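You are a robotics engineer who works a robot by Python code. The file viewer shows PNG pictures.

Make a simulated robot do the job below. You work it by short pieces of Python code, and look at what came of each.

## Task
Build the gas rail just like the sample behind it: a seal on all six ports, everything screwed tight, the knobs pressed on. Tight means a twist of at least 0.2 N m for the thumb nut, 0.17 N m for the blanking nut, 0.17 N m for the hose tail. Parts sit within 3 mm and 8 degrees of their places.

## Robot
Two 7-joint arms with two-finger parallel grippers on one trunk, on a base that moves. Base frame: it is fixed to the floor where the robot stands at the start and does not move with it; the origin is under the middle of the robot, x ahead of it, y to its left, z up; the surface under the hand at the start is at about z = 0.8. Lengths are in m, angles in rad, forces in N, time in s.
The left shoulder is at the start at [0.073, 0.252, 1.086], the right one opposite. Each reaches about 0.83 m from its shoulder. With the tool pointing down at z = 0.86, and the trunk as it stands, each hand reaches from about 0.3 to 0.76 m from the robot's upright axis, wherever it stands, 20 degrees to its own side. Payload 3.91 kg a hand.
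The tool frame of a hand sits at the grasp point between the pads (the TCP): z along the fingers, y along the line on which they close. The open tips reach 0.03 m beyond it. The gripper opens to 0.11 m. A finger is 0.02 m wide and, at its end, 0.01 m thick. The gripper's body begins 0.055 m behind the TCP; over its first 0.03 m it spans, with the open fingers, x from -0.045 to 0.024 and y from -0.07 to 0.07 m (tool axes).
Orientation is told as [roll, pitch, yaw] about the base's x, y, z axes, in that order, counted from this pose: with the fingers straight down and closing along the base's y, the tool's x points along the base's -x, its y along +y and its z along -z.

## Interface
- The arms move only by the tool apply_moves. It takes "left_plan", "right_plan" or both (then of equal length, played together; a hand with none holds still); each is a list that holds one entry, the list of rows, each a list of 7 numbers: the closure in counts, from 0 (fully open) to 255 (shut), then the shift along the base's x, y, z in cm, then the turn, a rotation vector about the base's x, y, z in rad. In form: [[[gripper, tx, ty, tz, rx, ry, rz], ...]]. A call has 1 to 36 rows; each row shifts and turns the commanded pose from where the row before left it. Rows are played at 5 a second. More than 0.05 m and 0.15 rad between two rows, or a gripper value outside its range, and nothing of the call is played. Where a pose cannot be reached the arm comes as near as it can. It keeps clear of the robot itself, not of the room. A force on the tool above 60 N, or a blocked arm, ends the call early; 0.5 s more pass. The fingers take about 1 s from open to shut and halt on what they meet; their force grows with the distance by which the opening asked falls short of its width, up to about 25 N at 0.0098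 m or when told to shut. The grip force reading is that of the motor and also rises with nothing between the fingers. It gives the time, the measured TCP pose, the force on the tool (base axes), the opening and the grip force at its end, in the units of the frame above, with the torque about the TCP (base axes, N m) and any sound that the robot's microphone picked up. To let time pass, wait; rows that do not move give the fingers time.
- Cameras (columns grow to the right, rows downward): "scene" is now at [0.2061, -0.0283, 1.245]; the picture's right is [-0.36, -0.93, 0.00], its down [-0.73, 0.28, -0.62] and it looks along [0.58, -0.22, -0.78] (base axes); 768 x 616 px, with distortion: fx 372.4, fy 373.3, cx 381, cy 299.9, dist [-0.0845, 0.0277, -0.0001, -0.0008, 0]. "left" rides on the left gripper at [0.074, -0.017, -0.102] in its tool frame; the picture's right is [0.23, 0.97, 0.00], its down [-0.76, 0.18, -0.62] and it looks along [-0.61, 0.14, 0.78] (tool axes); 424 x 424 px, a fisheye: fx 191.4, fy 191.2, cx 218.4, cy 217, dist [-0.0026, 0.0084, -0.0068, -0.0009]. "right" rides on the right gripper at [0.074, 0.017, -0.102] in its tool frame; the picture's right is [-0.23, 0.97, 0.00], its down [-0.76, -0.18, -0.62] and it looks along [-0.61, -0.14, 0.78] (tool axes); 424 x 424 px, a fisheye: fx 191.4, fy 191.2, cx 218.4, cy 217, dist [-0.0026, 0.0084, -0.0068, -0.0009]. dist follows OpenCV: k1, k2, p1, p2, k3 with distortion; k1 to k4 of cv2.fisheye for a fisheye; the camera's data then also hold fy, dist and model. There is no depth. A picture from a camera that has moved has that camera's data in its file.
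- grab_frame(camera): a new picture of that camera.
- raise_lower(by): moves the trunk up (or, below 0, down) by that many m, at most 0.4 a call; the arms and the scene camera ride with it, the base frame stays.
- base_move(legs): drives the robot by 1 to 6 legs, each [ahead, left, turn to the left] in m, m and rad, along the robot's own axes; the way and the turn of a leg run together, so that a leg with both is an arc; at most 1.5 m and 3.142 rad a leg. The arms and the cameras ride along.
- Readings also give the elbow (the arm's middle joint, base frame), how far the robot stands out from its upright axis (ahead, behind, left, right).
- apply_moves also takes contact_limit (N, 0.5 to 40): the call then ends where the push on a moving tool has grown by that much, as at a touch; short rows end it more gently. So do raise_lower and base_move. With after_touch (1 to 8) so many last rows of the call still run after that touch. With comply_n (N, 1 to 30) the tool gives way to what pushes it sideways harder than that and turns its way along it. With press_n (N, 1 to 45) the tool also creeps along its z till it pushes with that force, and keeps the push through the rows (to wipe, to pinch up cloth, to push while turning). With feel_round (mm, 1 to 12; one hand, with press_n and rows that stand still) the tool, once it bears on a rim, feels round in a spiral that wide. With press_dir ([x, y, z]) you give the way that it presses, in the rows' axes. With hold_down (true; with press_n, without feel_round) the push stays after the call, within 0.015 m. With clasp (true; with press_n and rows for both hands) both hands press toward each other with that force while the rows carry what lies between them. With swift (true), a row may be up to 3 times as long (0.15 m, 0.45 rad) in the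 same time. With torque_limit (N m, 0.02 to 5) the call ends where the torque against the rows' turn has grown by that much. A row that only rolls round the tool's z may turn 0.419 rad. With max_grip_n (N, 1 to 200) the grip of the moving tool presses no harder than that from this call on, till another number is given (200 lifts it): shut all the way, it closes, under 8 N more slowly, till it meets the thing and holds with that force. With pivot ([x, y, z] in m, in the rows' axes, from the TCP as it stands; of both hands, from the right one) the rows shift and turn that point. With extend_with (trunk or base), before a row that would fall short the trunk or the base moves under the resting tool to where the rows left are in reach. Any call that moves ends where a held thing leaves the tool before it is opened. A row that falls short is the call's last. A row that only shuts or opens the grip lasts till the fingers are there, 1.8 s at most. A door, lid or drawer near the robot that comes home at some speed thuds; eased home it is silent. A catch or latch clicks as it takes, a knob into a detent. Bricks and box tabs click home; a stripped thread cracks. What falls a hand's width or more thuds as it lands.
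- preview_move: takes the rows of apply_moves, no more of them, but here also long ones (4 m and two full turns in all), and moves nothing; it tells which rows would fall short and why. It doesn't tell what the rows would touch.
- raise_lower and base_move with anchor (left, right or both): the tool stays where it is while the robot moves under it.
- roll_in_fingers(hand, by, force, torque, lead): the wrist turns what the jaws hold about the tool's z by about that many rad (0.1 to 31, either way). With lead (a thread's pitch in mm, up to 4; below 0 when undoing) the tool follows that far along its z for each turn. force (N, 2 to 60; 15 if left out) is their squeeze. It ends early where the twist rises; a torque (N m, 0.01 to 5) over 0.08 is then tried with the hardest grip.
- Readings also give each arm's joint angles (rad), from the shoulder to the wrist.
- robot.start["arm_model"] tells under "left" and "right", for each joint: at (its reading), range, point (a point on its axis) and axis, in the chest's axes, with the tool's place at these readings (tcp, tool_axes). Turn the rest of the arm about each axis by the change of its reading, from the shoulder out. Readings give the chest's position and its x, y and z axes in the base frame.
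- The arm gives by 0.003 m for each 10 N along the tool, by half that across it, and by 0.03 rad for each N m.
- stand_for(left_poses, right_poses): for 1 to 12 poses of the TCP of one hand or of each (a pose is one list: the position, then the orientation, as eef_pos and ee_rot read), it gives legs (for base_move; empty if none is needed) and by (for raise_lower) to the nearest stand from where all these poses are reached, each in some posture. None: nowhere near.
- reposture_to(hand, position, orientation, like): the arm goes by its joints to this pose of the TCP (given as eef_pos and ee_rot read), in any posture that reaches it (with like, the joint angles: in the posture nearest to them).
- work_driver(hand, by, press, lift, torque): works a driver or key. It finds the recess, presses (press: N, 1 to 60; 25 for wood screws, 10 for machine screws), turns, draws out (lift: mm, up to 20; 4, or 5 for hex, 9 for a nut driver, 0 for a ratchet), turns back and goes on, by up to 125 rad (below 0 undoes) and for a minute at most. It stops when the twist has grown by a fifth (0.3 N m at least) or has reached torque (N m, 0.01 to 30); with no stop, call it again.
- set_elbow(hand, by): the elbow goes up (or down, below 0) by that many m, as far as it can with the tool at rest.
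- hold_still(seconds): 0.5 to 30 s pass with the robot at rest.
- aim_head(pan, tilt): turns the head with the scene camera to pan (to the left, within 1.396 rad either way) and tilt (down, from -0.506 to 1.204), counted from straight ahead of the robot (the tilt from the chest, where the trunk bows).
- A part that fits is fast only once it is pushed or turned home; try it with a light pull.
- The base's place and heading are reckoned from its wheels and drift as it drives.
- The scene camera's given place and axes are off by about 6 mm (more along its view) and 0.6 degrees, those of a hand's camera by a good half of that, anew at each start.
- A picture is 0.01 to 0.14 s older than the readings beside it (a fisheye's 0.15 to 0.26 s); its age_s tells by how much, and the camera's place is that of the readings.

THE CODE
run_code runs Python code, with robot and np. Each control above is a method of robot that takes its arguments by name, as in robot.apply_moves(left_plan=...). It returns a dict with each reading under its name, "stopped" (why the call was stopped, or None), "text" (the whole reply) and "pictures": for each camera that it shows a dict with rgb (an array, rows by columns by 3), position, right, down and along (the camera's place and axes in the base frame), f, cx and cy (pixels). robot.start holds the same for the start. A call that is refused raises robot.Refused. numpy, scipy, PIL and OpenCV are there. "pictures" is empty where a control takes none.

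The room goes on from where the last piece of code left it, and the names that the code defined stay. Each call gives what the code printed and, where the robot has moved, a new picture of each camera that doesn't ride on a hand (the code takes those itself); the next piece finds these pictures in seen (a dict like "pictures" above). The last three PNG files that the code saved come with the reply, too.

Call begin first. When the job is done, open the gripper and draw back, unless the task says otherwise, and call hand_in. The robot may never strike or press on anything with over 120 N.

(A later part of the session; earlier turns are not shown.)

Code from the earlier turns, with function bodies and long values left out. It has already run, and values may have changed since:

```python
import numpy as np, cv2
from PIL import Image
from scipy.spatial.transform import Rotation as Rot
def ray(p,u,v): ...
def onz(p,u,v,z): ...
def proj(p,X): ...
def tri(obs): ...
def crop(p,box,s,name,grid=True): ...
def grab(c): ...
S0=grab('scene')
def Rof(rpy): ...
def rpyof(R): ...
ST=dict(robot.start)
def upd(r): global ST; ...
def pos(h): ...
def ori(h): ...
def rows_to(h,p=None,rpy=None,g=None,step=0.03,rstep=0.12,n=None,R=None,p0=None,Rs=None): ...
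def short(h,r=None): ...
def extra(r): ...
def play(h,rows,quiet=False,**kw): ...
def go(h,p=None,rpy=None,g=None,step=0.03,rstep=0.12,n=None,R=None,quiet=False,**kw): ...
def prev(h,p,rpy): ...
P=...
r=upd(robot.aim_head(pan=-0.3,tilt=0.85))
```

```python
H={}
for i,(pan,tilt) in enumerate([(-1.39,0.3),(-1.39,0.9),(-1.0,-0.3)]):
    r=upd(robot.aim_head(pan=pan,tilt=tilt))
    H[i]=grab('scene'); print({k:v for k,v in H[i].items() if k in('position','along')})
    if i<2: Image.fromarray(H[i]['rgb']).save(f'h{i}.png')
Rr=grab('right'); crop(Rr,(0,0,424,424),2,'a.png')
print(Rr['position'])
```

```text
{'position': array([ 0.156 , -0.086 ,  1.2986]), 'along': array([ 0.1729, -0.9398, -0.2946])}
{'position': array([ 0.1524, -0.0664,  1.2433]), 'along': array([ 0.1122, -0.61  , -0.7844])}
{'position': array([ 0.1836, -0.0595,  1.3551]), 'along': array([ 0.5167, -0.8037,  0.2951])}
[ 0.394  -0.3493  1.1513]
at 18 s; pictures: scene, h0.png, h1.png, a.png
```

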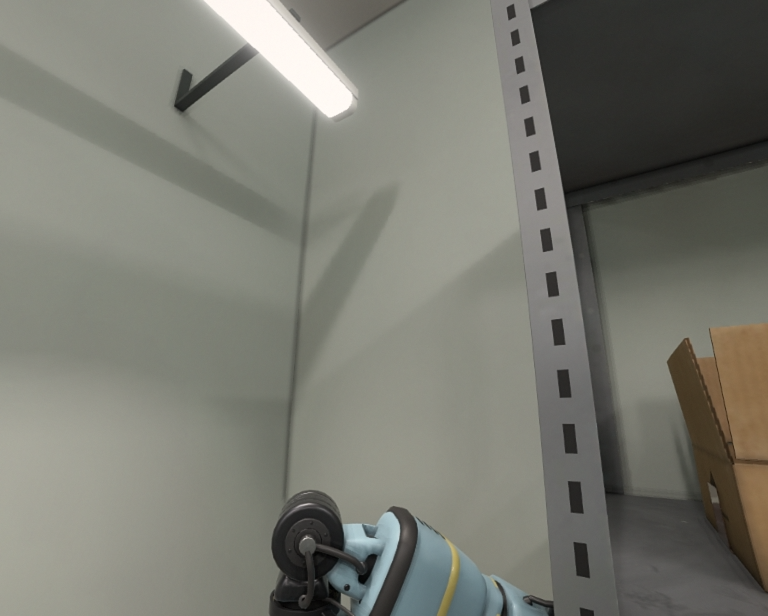

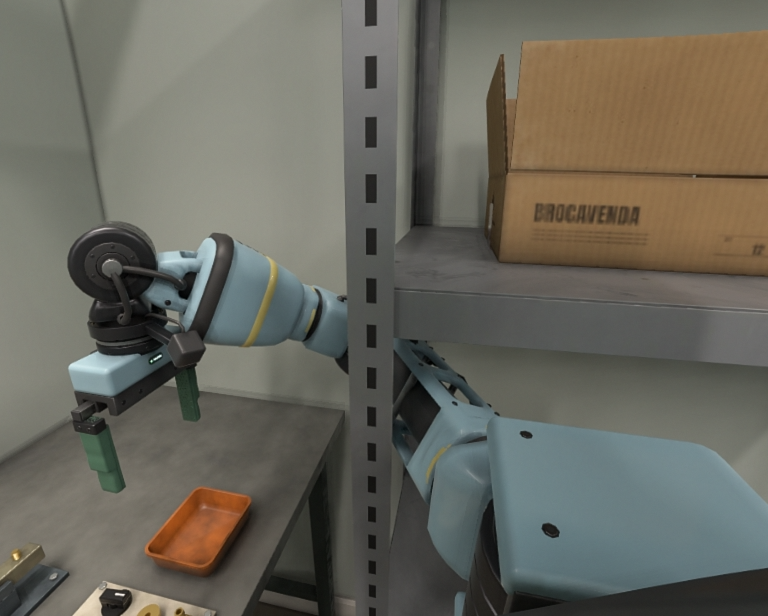

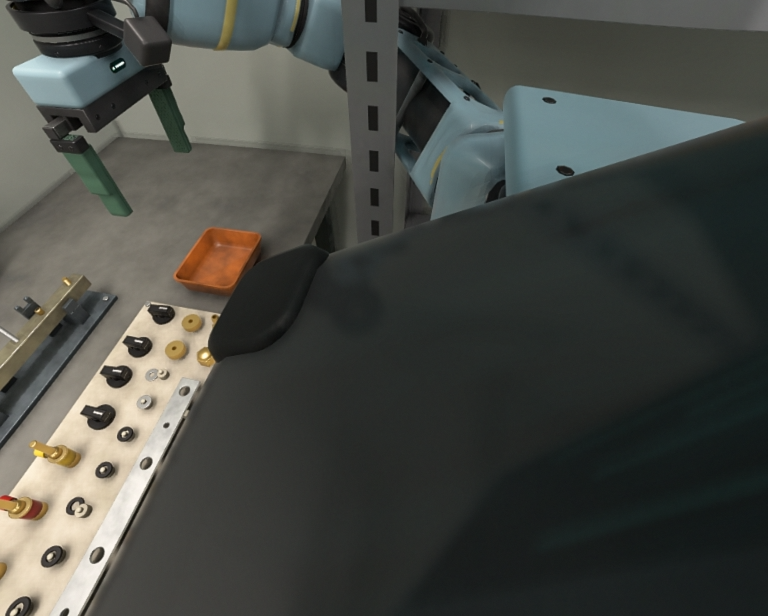

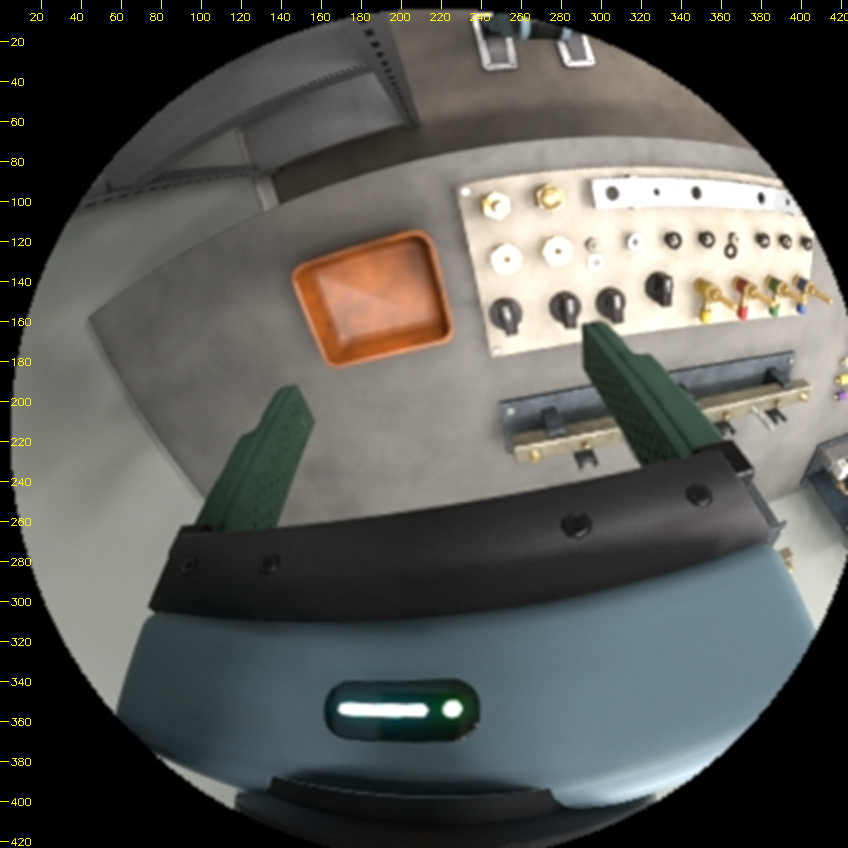

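```python
print('foot',onz(Rr,208,63,0),onz(Rr,200,64,0), 'rear foot',onz(Rr,136,105,0))
def azi(p,u,v):
    o,d=ray(p,u,v); return o,d
for nm,p,pts in [('H0',H[0],[(345,200),(396,200),(344,100),(398,100),(350,400),(393,400)]),('H2',H[2],[(527,300),(585,300),(497,50),(540,50)])]:
    for u,v in pts:
        o,d=ray(p,u,v); print(nm,u,v,[ (o+d*(y-o[1])/d[1]).round(3).tolist() for y in(-0.38,-0.41,-0.45)])
print('right cam post edges')
for u,v in[(197,15),(178,15),(203,40),(190,40)]:
    o,d=ray(Rr,u,v); print(u,v,[ (o+d*(x-o[0])/d[0]).round(3).tolist() for x in(0.2,0.22,0.24)])
print('shelf')
for u,v in[(395,290),(395,336),(767,312),(767,366)]:
    o,d=ray(H[0],u,v); print(u,v,[ (o+d*(y-o[1])/d[1]).round(3).tolist() for y in(-0.38,-0.41,-0.45)])
print(ST['right_elbow'],ST['right_joint angles'])
```

```text
foot [ 0.2311014  -0.36692508  0.        ] [ 0.22541368 -0.41051106  0.        ] rear foot [ 0.33898549 -0.84068277  0.        ]
H0 345 200 [[0.239, -0.38, 1.288], [0.248, -0.41, 1.287], [0.259, -0.45, 1.285]]
H0 396 200 [[0.198, -0.38, 1.288], [0.203, -0.41, 1.287], [0.208, -0.45, 1.285]]
H0 344 100 [[0.238, -0.38, 1.361], [0.247, -0.41, 1.367], [0.258, -0.45, 1.376]]
H0 398 100 [[0.197, -0.38, 1.359], [0.202, -0.41, 1.366], [0.207, -0.45, 1.374]]
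H0 350 400 [[0.24, -0.38, 1.107], [0.248, -0.41, 1.087], [0.26, -0.45, 1.061]]
H0 393 400 [[0.199, -0.38, 1.111], [0.203, -0.41, 1.092], [0.209, -0.45, 1.067]]
H2 527 300 [[0.241, -0.38, 1.448], [0.246, -0.41, 1.457], [0.254, -0.45, 1.468]]
H2 585 300 [[0.196, -0.38, 1.44], [0.198, -0.41, 1.448], [0.199, -0.45, 1.459]]
H2 497 50 [[0.236, -0.38, 1.737], [0.241, -0.41, 1.773], [0.247, -0.45, 1.821]]
H2 540 50 [[0.194, -0.38, 1.71], [0.195, -0.41, 1.743], [0.196, -0.45, 1.787]]
right cam post edges
197 15 [[0.2, -0.35, 0.693], [0.22, -0.35, 0.741], [0.24, -0.35, 0.788]]
178 15 [[0.2, -0.386, 0.725], [0.22, -0.383, 0.769], [0.24, -0.379, 0.813]]
203 40 [[0.2, -0.355, 0.433], [0.22, -0.355, 0.507], [0.24, -0.354, 0.581]]
190 40 [[0.2, -0.394, 0.479], [0.22, -0.39, 0.548], [0.24, -0.385, 0.617]]
shelf
395 290 [[0.198, -0.38, 1.216], [0.203, -0.41, 1.207], [0.208, -0.45, 1.196]]
395 336 [[0.198, -0.38, 1.175], [0.202, -0.41, 1.162], [0.208, -0.45, 1.145]]
767 312 [[-0.083, -0.38, 1.213], [-0.107, -0.41, 1.205], [-0.14, -0.45, 1.193]]
767 366 [[-0.095, -0.38, 1.17], [-0.121, -0.41, 1.157], [-0.155, -0.45, 1.139]]
[0.2432, -0.5309, 1.1008] [2.15, 1.133, -1.145, 1.834, -1.422, 2.012, -2.403]
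at 18 s; pictures: none, as the robot has not moved
```

```python
AM=robot.start['arm_model']
def fk(h,q=None,cp=None,ca=None):
    m=AM[h]; q=np.array(ST[h+'_joint angles'] if q is None else q)
    cp=np.array(ST['chest position'] if cp is None else cp); ca=np.array(ST['chest axes'] if ca is None else ca).T
    R=np.eye(3);t=np.zeros(3);pts=[];axs=[]
    for i in range(7):
        p=R@np.array(m['point'][i])+t; a=R@np.array(m['axis'][i]); a/=np.linalg.norm(a)
        pts.append(p);axs.append(a)
        Ri=Rot.from_rotvec(a*(q[i]-m['at'][i])).as_matrix()
        R=Ri@R; t=Ri@(t-p)+p
    pts.append(R@np.array(m['tcp'])+t)
    return np.array([ca@p+cp for p in pts]),np.array([ca@a for a in axs]),ca@R@np.array(m['tool_axes']).T
def boxd(P,lo,hi): return np.linalg.norm(np.maximum(0,np.maximum(np.array(lo)-P,P-np.array(hi))),axis=-1)
POST=([0.194,-0.392,0],[0.233,-0.350,2]); BOARD=([-0.8,-0.9,1.18],[0.233,-0.35,1.225])
def clear(h='right',q=None,cp=None,ca=None):
    P,A,_=fk(h,q,cp,ca); out={}
    u=(P[2]-P[1])/np.linalg.norm(P[2]-P[1])
    segs={'upper':(P[1],P[1]+u*0.28),'elb':(P[1]+u*0.28,P[3]),'fore':(P[3],P[5]),'hand':(P[5],P[7])}
    for n,(a,b) in segs.items():
        S=a+np.linspace(0,1,30)[:,None]*(b-a)
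        out[n]=(round(float(boxd(S,*POST).min()),3),round(float(boxd(S,*BOARD).min()),3))
    return out
P,A,Rt=fk('right'); print(P.round(3)); print(clear())
print(clear('right',robot.start['right_joint angles'],robot.start['chest position'],robot.start['chest axes']))
r=upd(robot.base_move(legs=[[-0.03,-0.005,0]])); print(extra(r),ST['robot x, y, heading']); print(clear())
r=upd(robot.aim_head(pan=-1.39,tilt=0.4))
```

```text
[[ 0.079 -0.171  1.084]
 [ 0.079 -0.241  1.084]
 [ 0.122 -0.331  1.086]
 [ 0.245 -0.53   1.104]
 [ 0.329 -0.494  1.149]
 [ 0.469 -0.367  1.239]
 [ 0.469 -0.367  1.184]
 [ 0.468 -0.367  1.049]]
{'upper': (0.04, 0.091), 'elb': (0.102, 0.077), 'fore': (0.119, 0.071), 'hand': (0.235, 0.236)}
{'upper': (0.05, 0.106), 'elb': (0.112, 0.121), 'fore': (0.124, 0.107), 'hand': (0.232, 0.232)}
stops so far: 1 [-0.0272, 0.0084, -0.002]
{'upper': (0.071, 0.09), 'elb': (0.111, 0.076), 'fore': (0.104, 0.054), 'hand': (0.204, 0.204)}
at 21 s; pictures: scene
```

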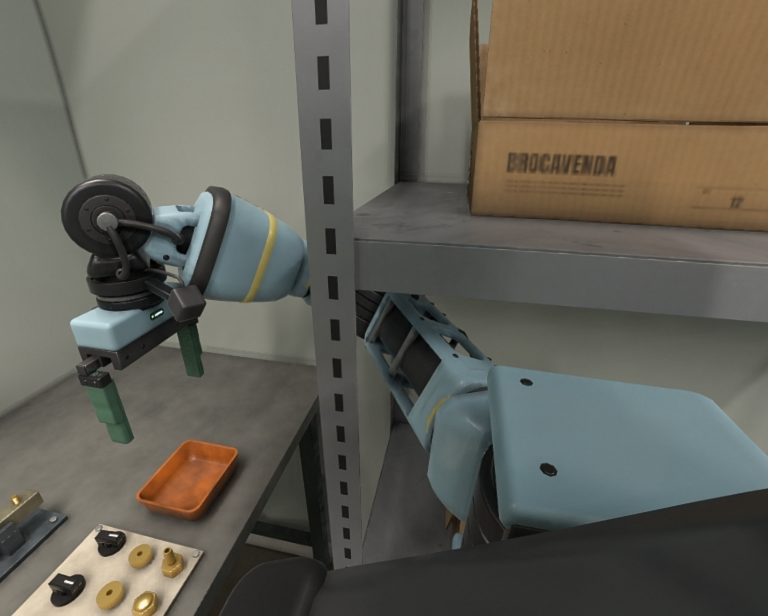

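```python
for p in [(0.44,-0.39,1.01),(0.44,-0.42,0.97),(0.44,-0.46,0.94),(0.43,-0.51,0.92)]:
    go('right',p,(0,0,0),step=0.015,quiet=True); c=clear(); print(pos('right'),ST['right_elbow'],c)
    if min(c['upper'][0],c['fore'][0],c['elb'][1])<0.055: break
Rr=grab('right'); crop(Rr,(0,0,424,424),2,'a.png'); print(ST['right_joint angles'])
```

```text
[ 0.4405 -0.3914  1.011 ] [0.1922, -0.5454, 1.0976] {'upper': (0.084, 0.091), 'elb': (0.124, 0.082), 'fore': (0.111, 0.061), 'hand': (0.208, 0.208)}
[ 0.4398 -0.4195  0.968 ] [0.1735, -0.5576, 1.0852] {'upper': (0.097, 0.094), 'elb': (0.138, 0.094), 'fore': (0.118, 0.075), 'hand': (0.209, 0.208)}
[ 0.4388 -0.4585  0.9395] [0.1534, -0.5641, 1.0779] {'upper': (0.109, 0.095), 'elb': (0.15, 0.099), 'fore': (0.134, 0.084), 'hand': (0.217, 0.213)}
[ 0.4336 -0.5106  0.922 ] [0.1303, -0.5694, 1.082] {'upper': (0.121, 0.094), 'elb': (0.165, 0.1), 'fore': (0.155, 0.088), 'hand': (0.231, 0.21)}
[1.885, 1.405, -1.255, 1.702, -1.592, 1.677, -2.852]
at 26 s; pictures: scene, a.png
```

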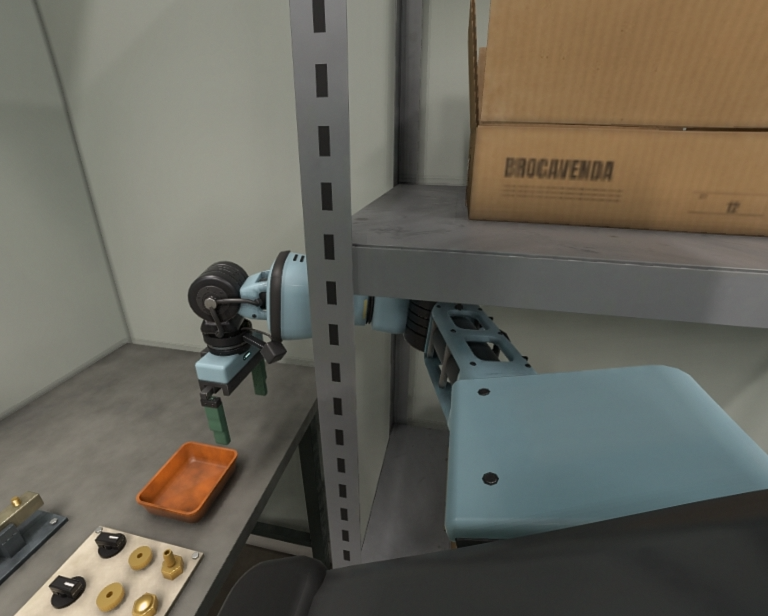

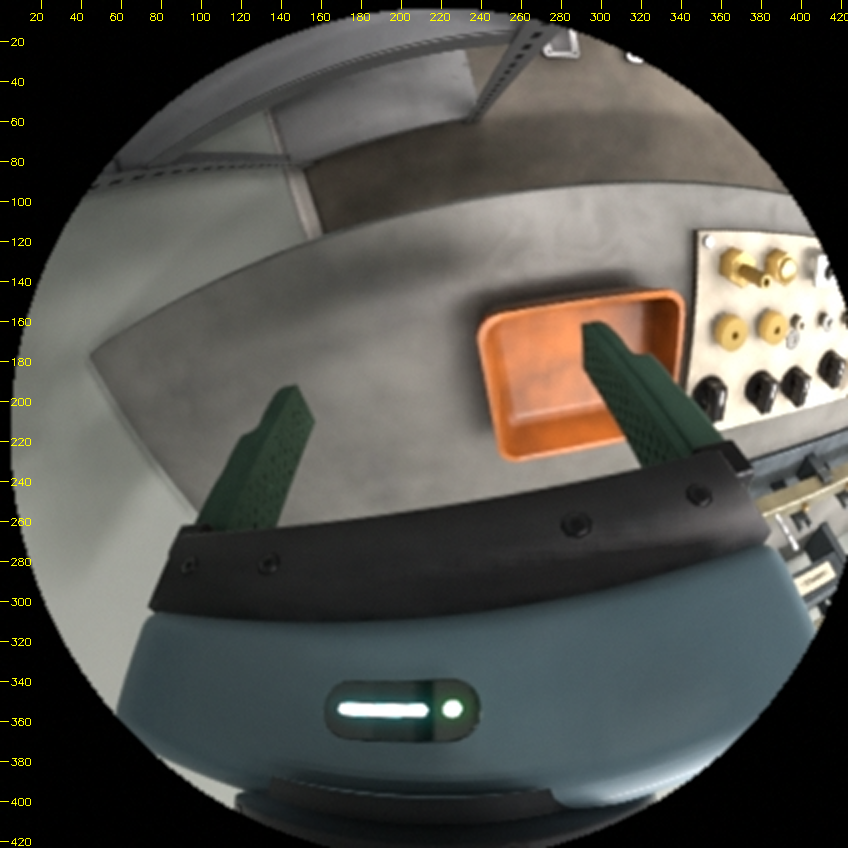

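```python
go('right',(0.43,-0.53,0.91),(0,0,-1.57),step=0.015); print(clear(),ST['right_elbow'],ST['right_joint angles'])
Rr=grab('right'); crop(Rr,(0,0,424,424),2,'a.png')
print(prev('left',(0.40,0.30,1.13),(0,0,1.57)))
go('left',(0.40,0.30,1.13),(0,0,1.57))
Ll=grab('left'); crop(Ll,(0,0,424,424),2,'b.png')
```

```text
right p=[0.4273, -0.5312, 0.9086] rpy=[-0.005, -0.005, -1.572] F=[0.2, 1.4, -0.8] M=[0.0, -0.01, 0.03] w=0.1102 gf=0.1 :: right joints allow a turn about the tool's z of: [4.189, -1.571] | stops so far: 1
{'upper': (0.126, 0.091), 'elb': (0.17, 0.098), 'fore': (0.163, 0.092), 'hand': (0.239, 0.211)} [0.1244, -0.5709, 1.0823] [1.803, 1.426, -1.22, 1.665, -1.611, 1.637, -1.339]
every row is in reach
left p=[0.3996, 0.2979, 1.1313] rpy=[-0.001, -0.005, 1.566] F=[-0.1, 0.3, 0.7] M=[-0.02, 0.04, -0.01] w=0.1098 gf=0.0 :: left joints allow a turn about the tool's z of: [2.443, -3.665] | stops so far: 1
at 32 s; pictures: scene, a.png, b.png
```

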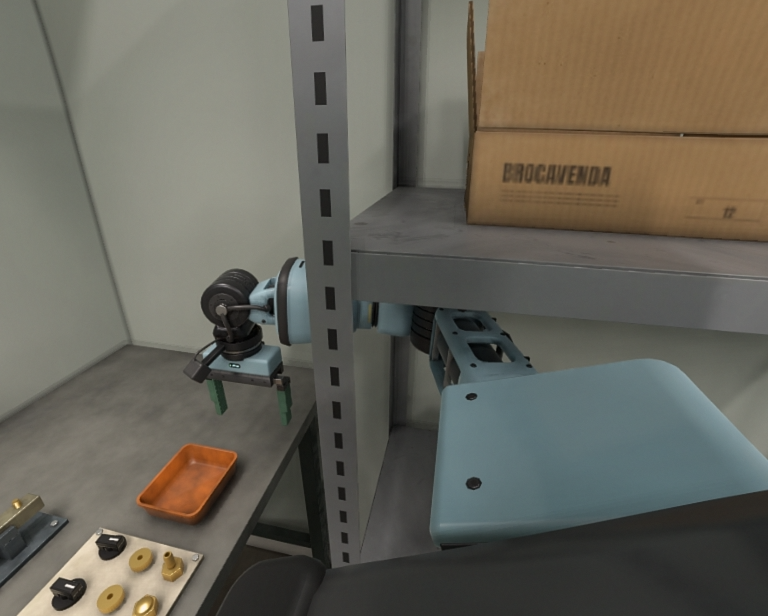

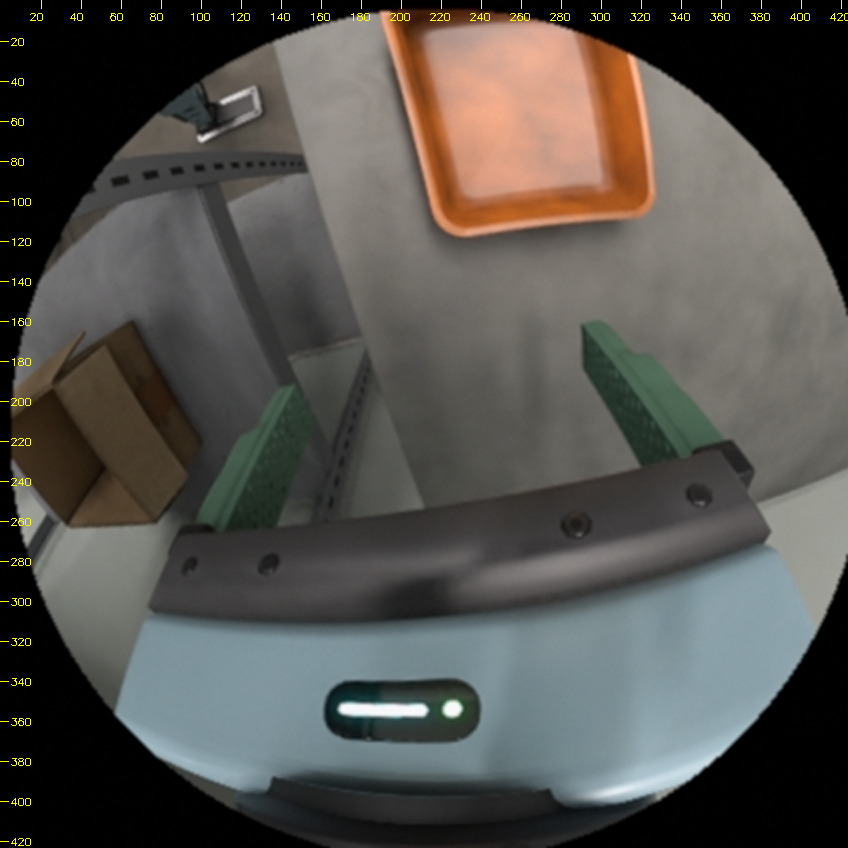

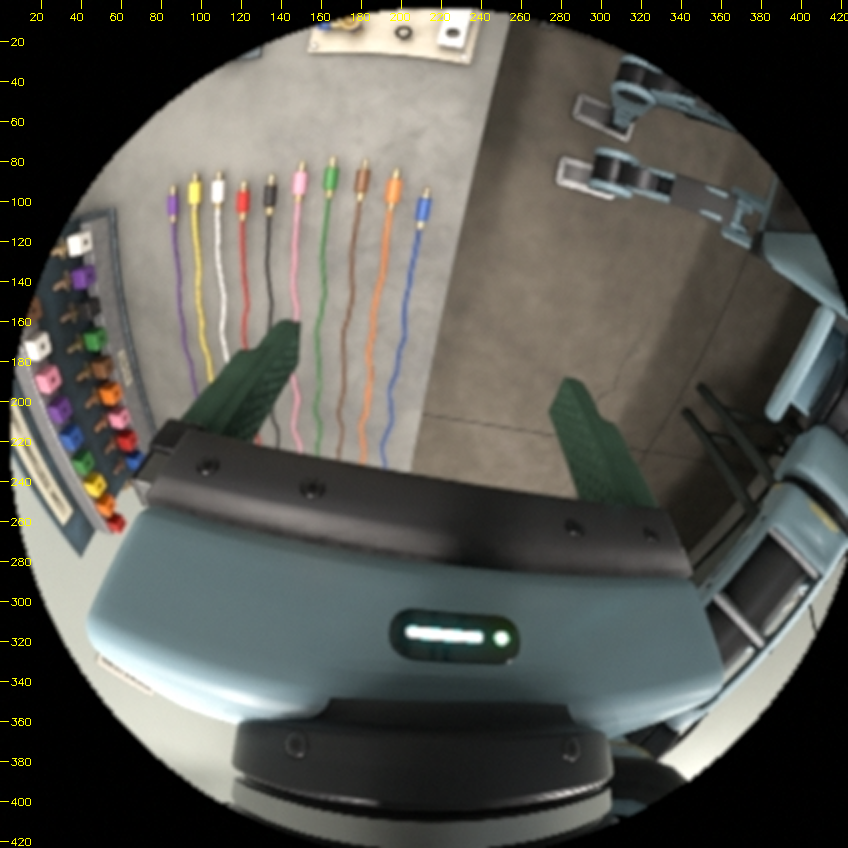

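```python
o,d=ray(Rr,100,93); print(o,[(o+d*(x-o[0])/d[0]).round(3) for x in (0.233,)])
o,d=ray(Rr,137,190); print([(o+d*(x-o[0])/d[0]).round(3) for x in (0.233,)])
for u,v in[(66,160),(100,220)]: print([onz(Rr,u,v,z).round(3) for z in(0.62,0.66,0.7)])
for u,v in[(41,166),(27,193),(53,173),(76,260),(35,262),(92,236),(6,210)]:
    o,d=ray(Rr,u,v); print(u,v,[(o+d*(x-o[0])/d[0]).round(3).tolist() for x in (0.05,-0.05,-0.15)])
RrA=Rr
go('right',(0.36,-0.53,0.90),(0,0,-1.57),step=0.015); print(clear(),ST['right_elbow'],ST['right_joint angles'])
Rr=grab('right'); crop(Rr,(0,0,424,424),2,'a.png')
```

```text
[ 0.4451 -0.4563  1.0106] [array([ 0.233, -0.386,  0.666])]
[array([ 0.233, -0.603,  0.682])]
[array([ 0.021, -0.48 ,  0.62 ]), array([ 0.065, -0.478,  0.66 ]), array([ 0.108, -0.475,  0.7  ])]
[array([ 0.016, -0.691,  0.62 ]), array([ 0.06 , -0.667,  0.66 ]), array([ 0.104, -0.643,  0.7  ])]
41 166 [[0.05, -0.453, 0.727], [-0.05, -0.453, 0.655], [-0.15, -0.452, 0.583]]
27 193 [[0.05, -0.48, 0.795], [-0.05, -0.486, 0.741], [-0.15, -0.492, 0.686]]
53 173 [[0.05, -0.485, 0.705], [-0.05, -0.492, 0.627], [-0.15, -0.5, 0.55]]
76 260 [[0.05, -0.674, 0.798], [-0.05, -0.728, 0.744], [-0.15, -0.783, 0.69]]
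35 262 [[0.05, -0.588, 0.879], [-0.05, -0.622, 0.846], [-0.15, -0.655, 0.812]]
92 236 [[0.05, -0.679, 0.71], [-0.05, -0.735, 0.634], [-0.15, -0.791, 0.558]]
6 210 [[0.05, -0.474, 0.859], [-0.05, -0.478, 0.821], [-0.15, -0.482, 0.782]]
right p=[0.3601, -0.5307, 0.9003] rpy=[0.007, 0.003, -1.568] F=[0.4, -0.3, -0.2] M=[0.02, -0.03, -0.02] w=0.1102 gf=0.0 :: right joints allow a turn about the tool's z of: [4.189, -1.571] | stops so far: 1
{'upper': (0.153, 0.088), 'elb': (0.213, 0.086), 'fore': (0.157, 0.086), 'hand': (0.187, 0.154)} [0.0529, -0.5779, 1.0936] [1.761, 1.648, -1.23, 1.901, -1.546, 1.55, -1.316]
at 34 s; pictures: scene, a.png
```

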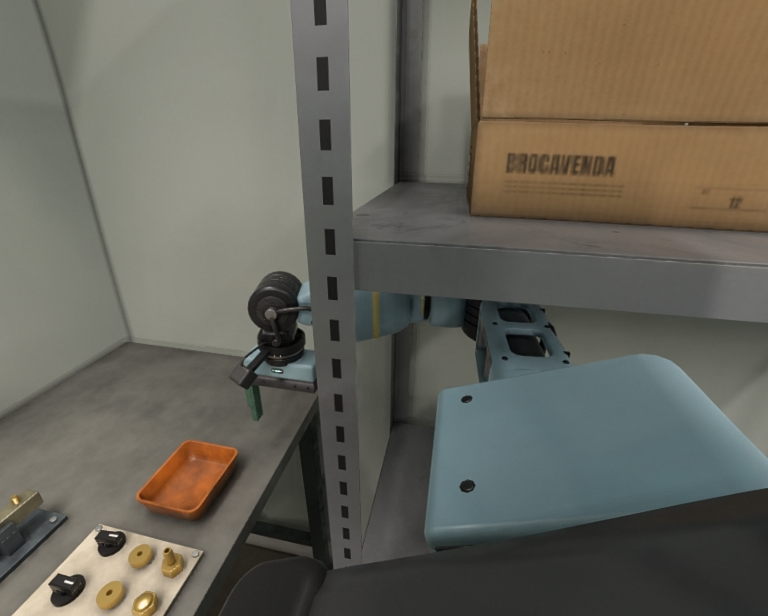

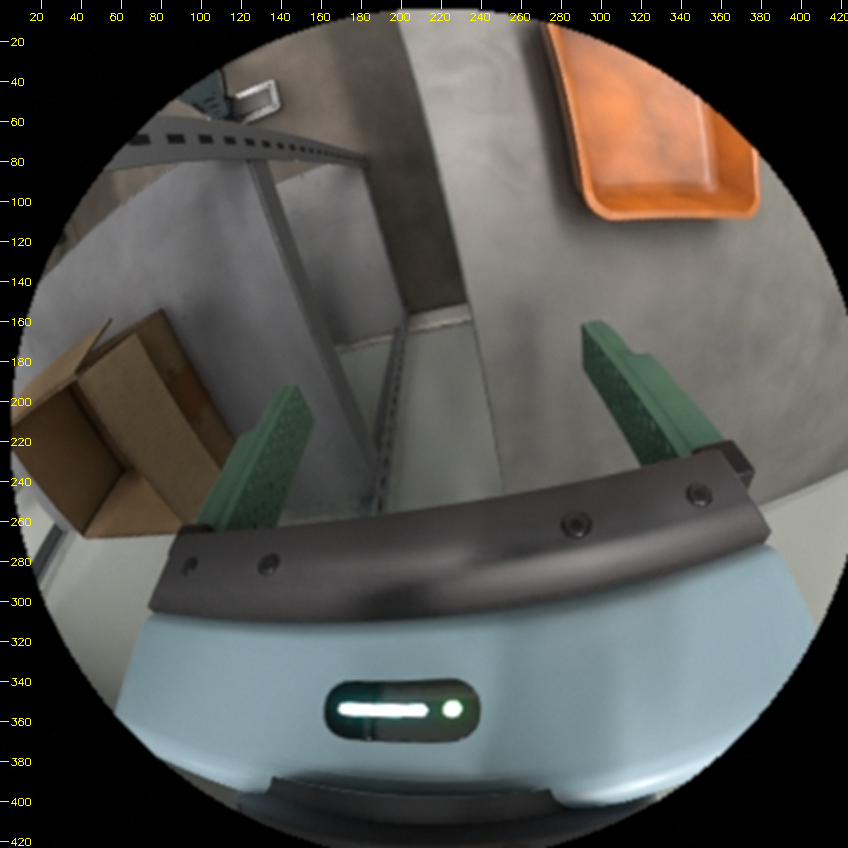

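```python
for a,b in[((41,166),(54,159)),((66,160),(80,154)),((53,173),(67,166)),((27,193),(38,188)),((35,262),(43,268)),((6,210),(6,215))]:
    print(tri([(RrA,*a),(Rr,*b)]))
```

```text
(array([ 0.0631563 , -0.4552323 ,  0.73654418]), [1.74, 1.74])
(array([ 0.05166562, -0.47979754,  0.64835543]), [1.2, 1.2])
(array([ 0.07340659, -0.48359579,  0.72299567]), [0.3, 0.3])
(array([ 0.06744673, -0.4802461 ,  0.80506686]), [1.2, 1.2])
(array([-0.03710604, -0.61813182,  0.85240444]), [2.58, 2.58])
(array([ 0.37152886, -0.45787302,  0.99165235]), [8.78, 8.78])
at 34 s; pictures: none, as the robot has not moved
```

```python
print([onz(Ll,u,v,0).round(2) for u,v in[(343,205),(350,193),(288,53),(279,84)]])
go('left',(0.40,0.30,1.13),(0,0,0),quiet=True)
go('right',(0.36,-0.53,0.90),(0,0,0),quiet=True); print(clear(),ST['right_elbow'],ST['right_joint angles'])
r=upd(robot.base_move(legs=[[-0.12,0,0]],contact_limit=10)); print(extra(r),ST['robot x, y, heading'],short('right')); print(clear())
Rr=grab('right'); crop(Rr,(0,0,424,424),2,'a.png')
```

```text
[array([-0.88,  0.8 ,  0.  ]), array([-0.87,  0.66,  0.  ]), array([ 0.07, -0.13,  0.  ]), array([0.07, 0.09, 0.  ])]
{'upper': (0.153, 0.085), 'elb': (0.212, 0.084), 'fore': (0.156, 0.084), 'hand': (0.186, 0.155)} [0.0567, -0.5801, 1.0966] [1.676, 1.642, -1.154, 1.901, -1.545, 1.55, -2.88]
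stops so far: 1 [-0.1427, 0.0087, -0.005] right p=[0.2394, -0.5293, 0.9006] rpy=[0.001, 0.001, -0.004] F=[-0.2, 0.4, -0.4] M=[-0.02, -0.01, 0.0] w=0.1102 gf=0.1
{'upper': (0.273, 0.085), 'elb': (0.315, 0.084), 'fore': (0.137, 0.084), 'hand': (0.137, 0.09)}
at 43 s; pictures: scene, a.png
```

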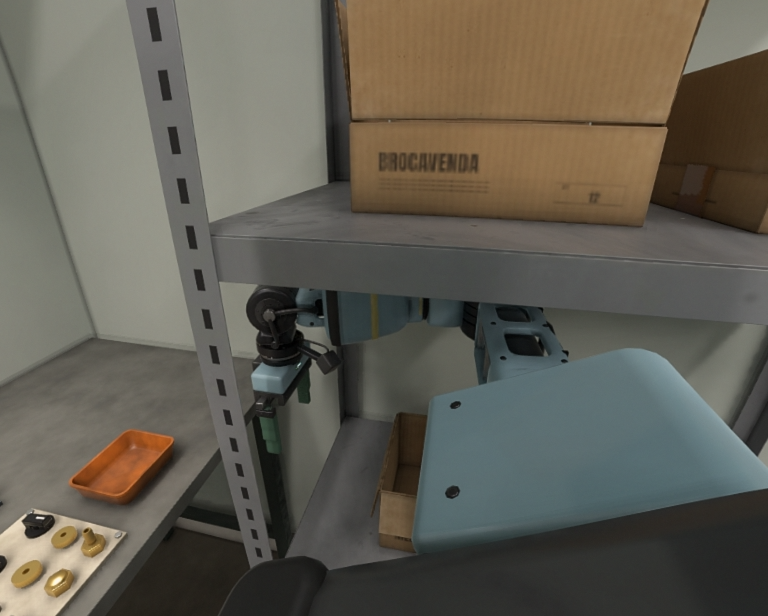

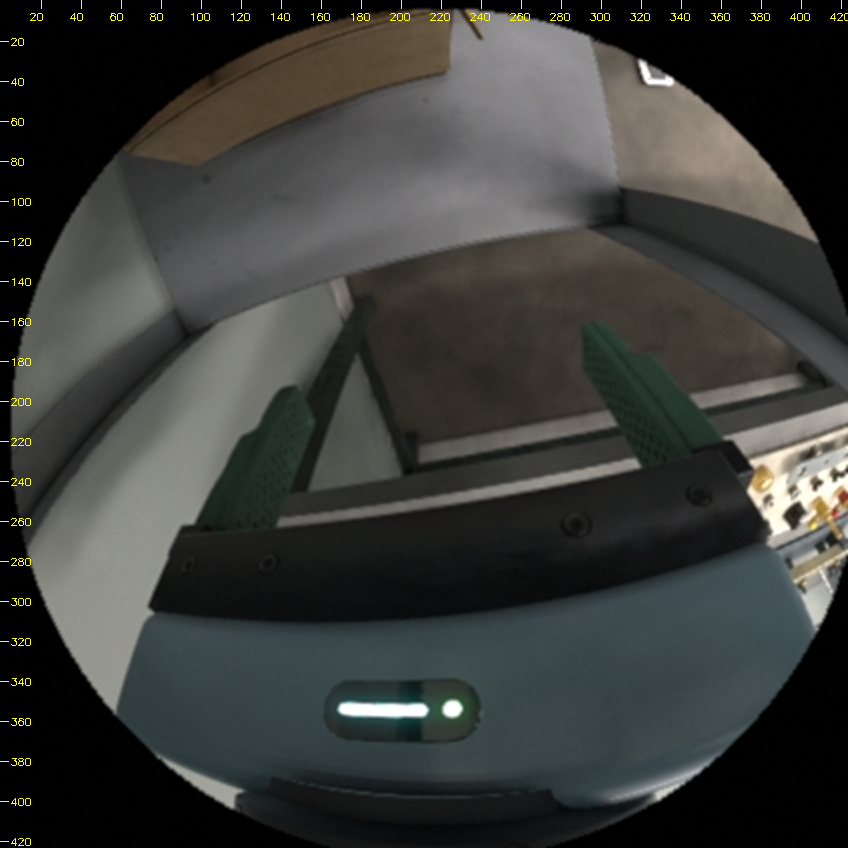

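```python
r=upd(robot.base_move(legs=[[-0.135,0,0]],contact_limit=10)); print(extra(r),ST['robot x, y, heading'],short('right')); print(clear())
Rr=grab('right'); crop(Rr,(0,0,424,424),2,'a.png')
```

```text
stops so far: 1 [-0.2803, 0.0071, -0.003] right p=[0.1043, -0.5306, 0.8997] rpy=[0.001, 0.001, -0.004] F=[0.4, 0.5, 0.4] M=[0.02, 0.03, 0.0] w=0.1102 gf=0.1
{'upper': (0.409, 0.085), 'elb': (0.438, 0.083), 'fore': (0.165, 0.083), 'hand': (0.165, 0.089)}
at 47 s; pictures: scene, a.png
```

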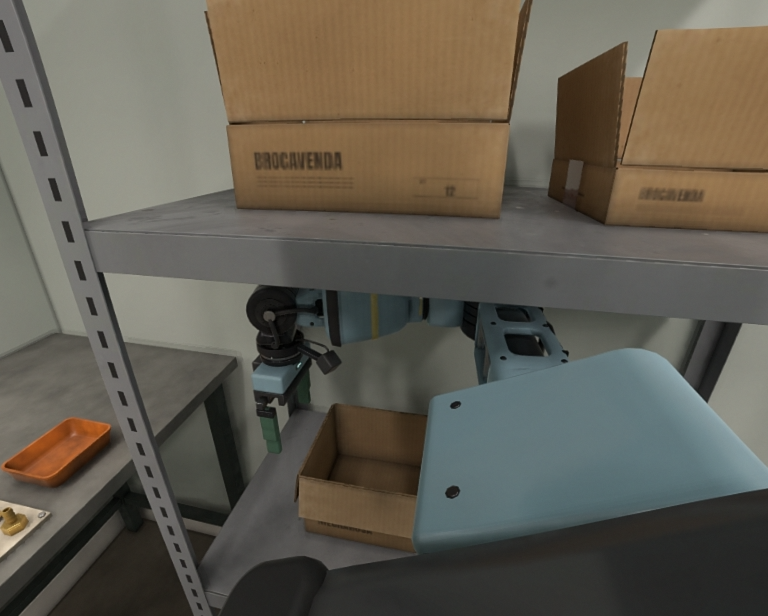

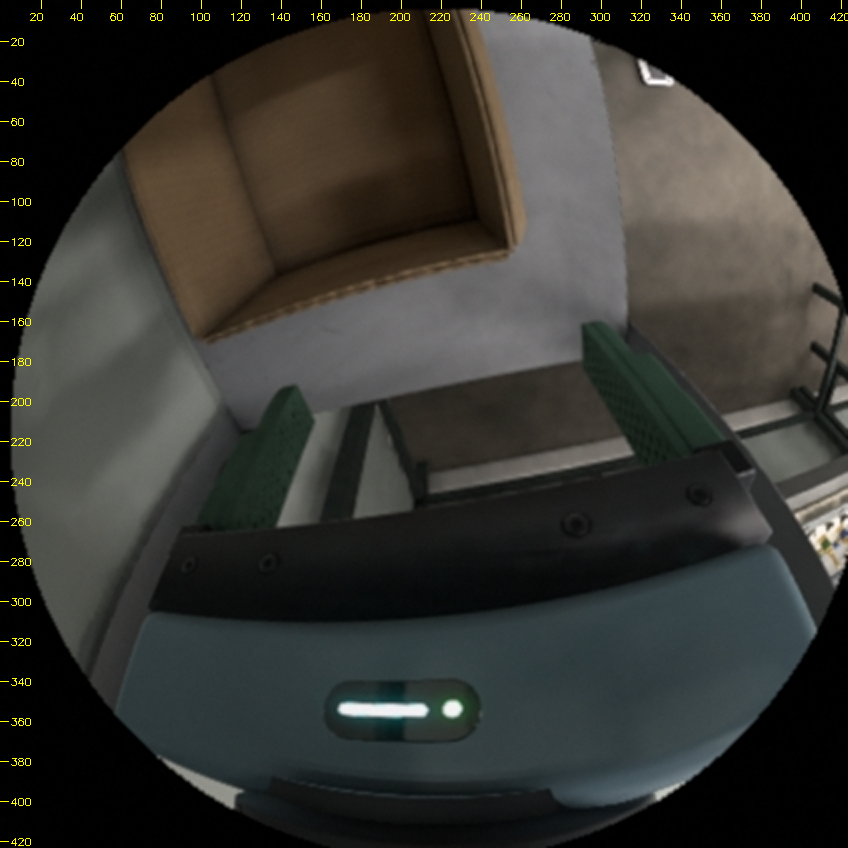

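```python
r=upd(robot.base_move(legs=[[0,0.37,0]],contact_limit=10)); print(extra(r),ST['robot x, y, heading'],short('right')); print(clear(),ST['right_elbow'])
r=upd(robot.aim_head(pan=-0.9,tilt=0.5))
```

```text
stops so far: 1 [-0.276, 0.376, -0.004] right p=[0.1062, -0.1588, 0.9001] rpy=[0.001, 0.001, -0.006] F=[0.5, 0.4, -0.2] M=[0.0, 0.0, 0.01] w=0.1102 gf=0.1
{'upper': (0.462, 0.213), 'elb': (0.416, 0.163), 'fore': (0.209, 0.163), 'hand': (0.209, 0.21)} [-0.1971, -0.2066, 1.0991]
at 56 s; pictures: scene
```

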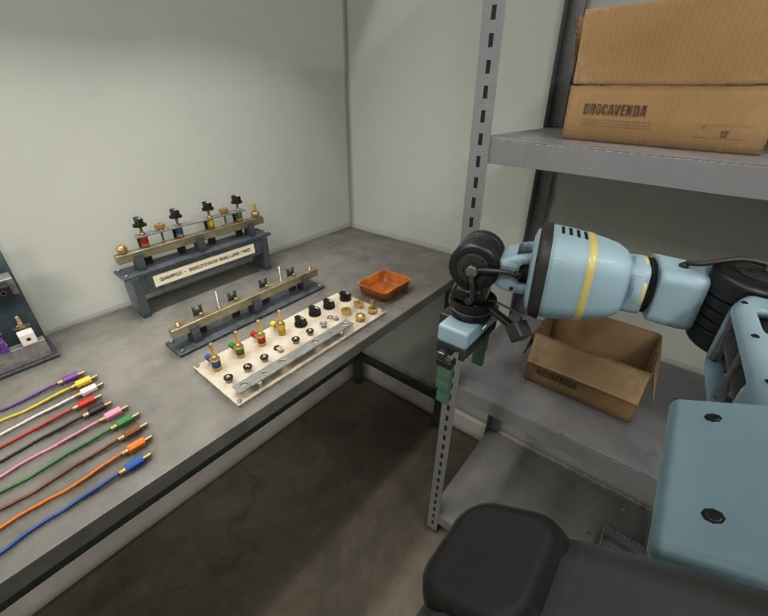

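```python
go('right',(0.14,-0.05,0.97),(0,0,-1.57),quiet=True); print(clear(),ST['right_elbow'])
go('right',(0.14,0.05,1.02),(0,0,-3.13),quiet=True); print(clear(),ST['right_elbow'],ST['right_joint angles'])
r=upd(robot.base_move(legs=[[0.28,0,0]])); print(extra(r),ST['robot x, y, heading'],short('right')); print(clear(),ST['right_elbow'])
r=upd(robot.base_move(legs=[[0.145,-0.035,0]],contact_limit=10)); print(extra(r),ST['robot x, y, heading'],short('right')); print(clear(),ST['right_elbow'])
r=upd(robot.aim_head(pan=-0.95,tilt=0.8)); print(r['text'])
```

```text
{'upper': (0.402, 0.227), 'elb': (0.346, 0.184), 'fore': (0.287, 0.184), 'hand': (0.305, 0.302)} [-0.1156, -0.1982, 1.0775]
{'upper': (0.361, 0.236), 'elb': (0.302, 0.196), 'fore': (0.301, 0.196), 'hand': (0.402, 0.398)} [-0.0508, -0.1708, 1.1006] [2.107, 1.164, -1.168, 2.1, -1.361, 1.918, 0.955]
stops so far: 1 [-0.0014, 0.3792, -0.002] right p=[0.4172, 0.0491, 1.0193] rpy=[0.0, 0.0, -3.128] F=[0.1, 0.3, 0.1] M=[0.01, 0.03, -0.02] w=0.1102 gf=0.1
{'upper': (0.217, 0.235), 'elb': (0.179, 0.196), 'fore': (0.179, 0.196), 'hand': (0.439, 0.439)} [0.2272, -0.171, 1.1]
stops so far: 1 [0.1438, 0.344, -0.01] right p=[0.5533, 0.0118, 1.0194] rpy=[0.003, 0.003, -3.134] F=[-0.9, 0.2, 0.8] M=[0.02, -0.01, -0.01] w=0.1102 gf=0.0
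{'upper': (0.201, 0.221), 'elb': (0.195, 0.211), 'fore': (0.195, 0.211), 'hand': (0.483, 0.483)} [0.3654, -0.2042, 1.1006]
clock: 69.5
left_eef_pos: [0.5707, 0.6324, 1.1277]
left_ee_rot: [0.001, -0.001, -0.007]
left_force: [0.1, -0.2, -0.8]
left_moment: [-0.01, 0.01, 0.04]
left_grip_width: 0.1098
left_grip_force: 0.1
left_joint angles: [2.595, 0.993, -1.459, 1.892, -1.124, 1.963, -2.131]
left_elbow: [0.4011, 0.8571, 1.1894]
right_eef_pos: [0.5548, 0.0123, 1.0203]
right_ee_rot: [0.003, 0.002, -3.134]
right_force: [0.1, 0.2, 0.1]
right_moment: [0.04, -0.02, -0.02]
right_grip_width: 0.1102
right_grip_force: 0.0
right_joint angles: [2.105, 1.164, -1.168, 2.1, -1.363, 1.916, 0.953]
right_elbow: [0.3654, -0.2042, 1.1006]
trunk travel left (down, up): [-0.352, 0.162]
robot x, y, heading: [0.144, 0.344, -0.01]
stands out: [0.517, 0.306, 0.585, 0.62]
chest position: [0.1978, 0.3421, 1.0983]
chest axes: [[0.8608, -0.009, -0.5088], [0.0105, 0.9999, 0.0], [0.5088, -0.0053, 0.8609]]
head pan, tilt: [-0.949, 0.801]
stops so far: 1
at 70 s; pictures: scene
```

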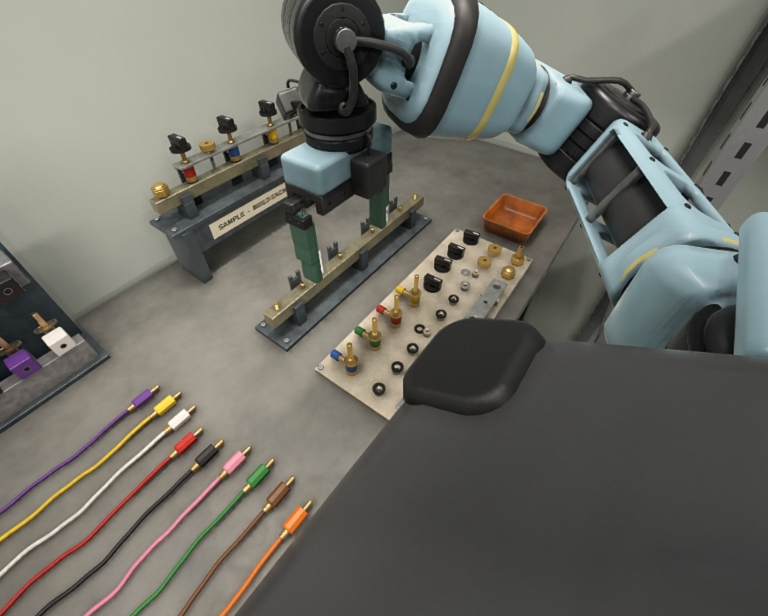

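```python
def mv(p,rpy=None,g=None,step=0.025,quiet=True,R=None,**kw):
    h='right'; p=np.array(p,float); p0=pos(h)
    n=max(1,int(np.ceil(np.linalg.norm(p-p0)/0.12)))
    R1=Rof(rpy) if rpy is not None else (R if R is not None else ori(h))
    Rs=ori(h); rv=Rot.from_matrix(R1@Rs.T).as_rotvec()
    for i in range(1,n+1):
        r=go(h,p0+(p-p0)*i/n,R=Rot.from_rotvec(rv*i/n).as_matrix()@Rs,g=g,step=step,quiet=True,**kw)
        c=clear(); m=min(min(v) for v in c.values())
        if m<0.085: raise Exception(f'near shelf {c}')
        if r.get('stopped'): raise Exception('stopped '+str(r['stopped']))
        if 'short' in r['text']: print(extra(r))
    if not quiet: print(short(h,r),'clr',m)
    return r
YB=(0,0,-np.pi)
PICS=[]
def snap(wait=True):
    if wait: upd(robot.hold_still(seconds=0.5))
    p=dict(grab('right')); p['tcp']=pos('right'); p['R']=ori('right'); p['w']=ST['right_grip_width']; p['id']=len(PICS); PICS.append(p); return p
def topview(p,x0,x1,y0,y1,z,res=0.0002,name=None,tick=0.01):
    # rows: x decreasing downward ; cols: y decreasing rightward
    xs=np.arange(x1,x0,-res); ys=np.arange(y1,y0,-res)
    Y,X=np.meshgrid(ys,xs); uv=proj(p,np.stack([X.ravel(),Y.ravel(),np.full(X.size,z)],1)).astype(np.float32)
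    im=cv2.remap(p['rgb'],uv[:,0].reshape(X.shape),uv[:,1].reshape(X.shape),cv2.INTER_CUBIC)
    if tick:
        for y in np.arange(np.ceil(y0/tick)*tick,y1,tick):
            c=int(round((y1-y)/res)); cv2.line(im,(c,0),(c,8),(0,255,255),1); cv2.putText(im,f'{y*1000:.0f}',(c-14,20),0,.38,(0,255,255),1)
        for x in np.arange(np.ceil(x0/tick)*tick,x1,tick):
            c=int(round((x1-x)/res)); cv2.line(im,(0,c),(8,c),(0,255,255),1); cv2.putText(im,f'{x*1000:.0f}',(10,c+4),0,.38,(0,255,255),1)
    if name: Image.fromarray(im).save(name)
    return im
SB=[]
for y in(0.02,-0.12,-0.26):
    mv((0.47,y,0.93),YB,quiet=False); SB.append(snap()); print(short('right'),ST['right_elbow'],ST['right_joint angles'])
for i,p in enumerate(SB): crop(p,(0,0,424,280),3,f'h{i}.png')
```

```text
right p=[0.469, 0.0202, 0.9303] rpy=[-0.004, 0.0, -3.142] F=[-1.1, 0.1, 0.3] M=[-0.04, -0.04, 0.0] w=0.1102 gf=0.1 clr 0.133
right p=[0.4694, 0.0201, 0.9306] rpy=[-0.006, -0.001, -3.142] F=[-0.1, 0.6, -0.2] M=[-0.06, -0.01, 0.0] w=0.1102 gf=0.1 [0.297, -0.2319, 1.0789] [1.904, 1.389, -1.22, 2.468, -1.47, 1.691, 1.068]
right p=[0.4691, -0.1191, 0.9311] rpy=[0.005, 0.005, 3.135] F=[-0.1, -0.2, -0.1] M=[0.01, 0.02, 0.0] w=0.1102 gf=0.0 clr 0.107
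right p=[0.469, -0.1191, 0.931] rpy=[0.005, 0.005, 3.135] F=[0.3, 0.0, 0.2] M=[0.0, 0.0, 0.0] w=0.1102 gf=0.0 [0.1875, -0.2457, 1.0995] [1.847, 1.731, -1.213, 2.246, -1.484, 1.621, 0.522]
right p=[0.4689, -0.2587, 0.9306] rpy=[-0.002, -0.003, -3.138] F=[0.0, 0.2, 0.5] M=[0.02, 0.01, -0.01] w=0.1102 gf=0.1 clr 0.106
right p=[0.4689, -0.2583, 0.9305] rpy=[0.003, -0.003, -3.143] F=[0.1, 0.0, -0.1] M=[-0.01, -0.02, -0.01] w=0.1102 gf=0.1 [0.161, -0.2415, 1.1085] [1.89, 1.806, -1.316, 1.847, -1.511, 1.609, 0.035]
at 77 s; pictures: scene, h0.png, h1.png, h2.png
```

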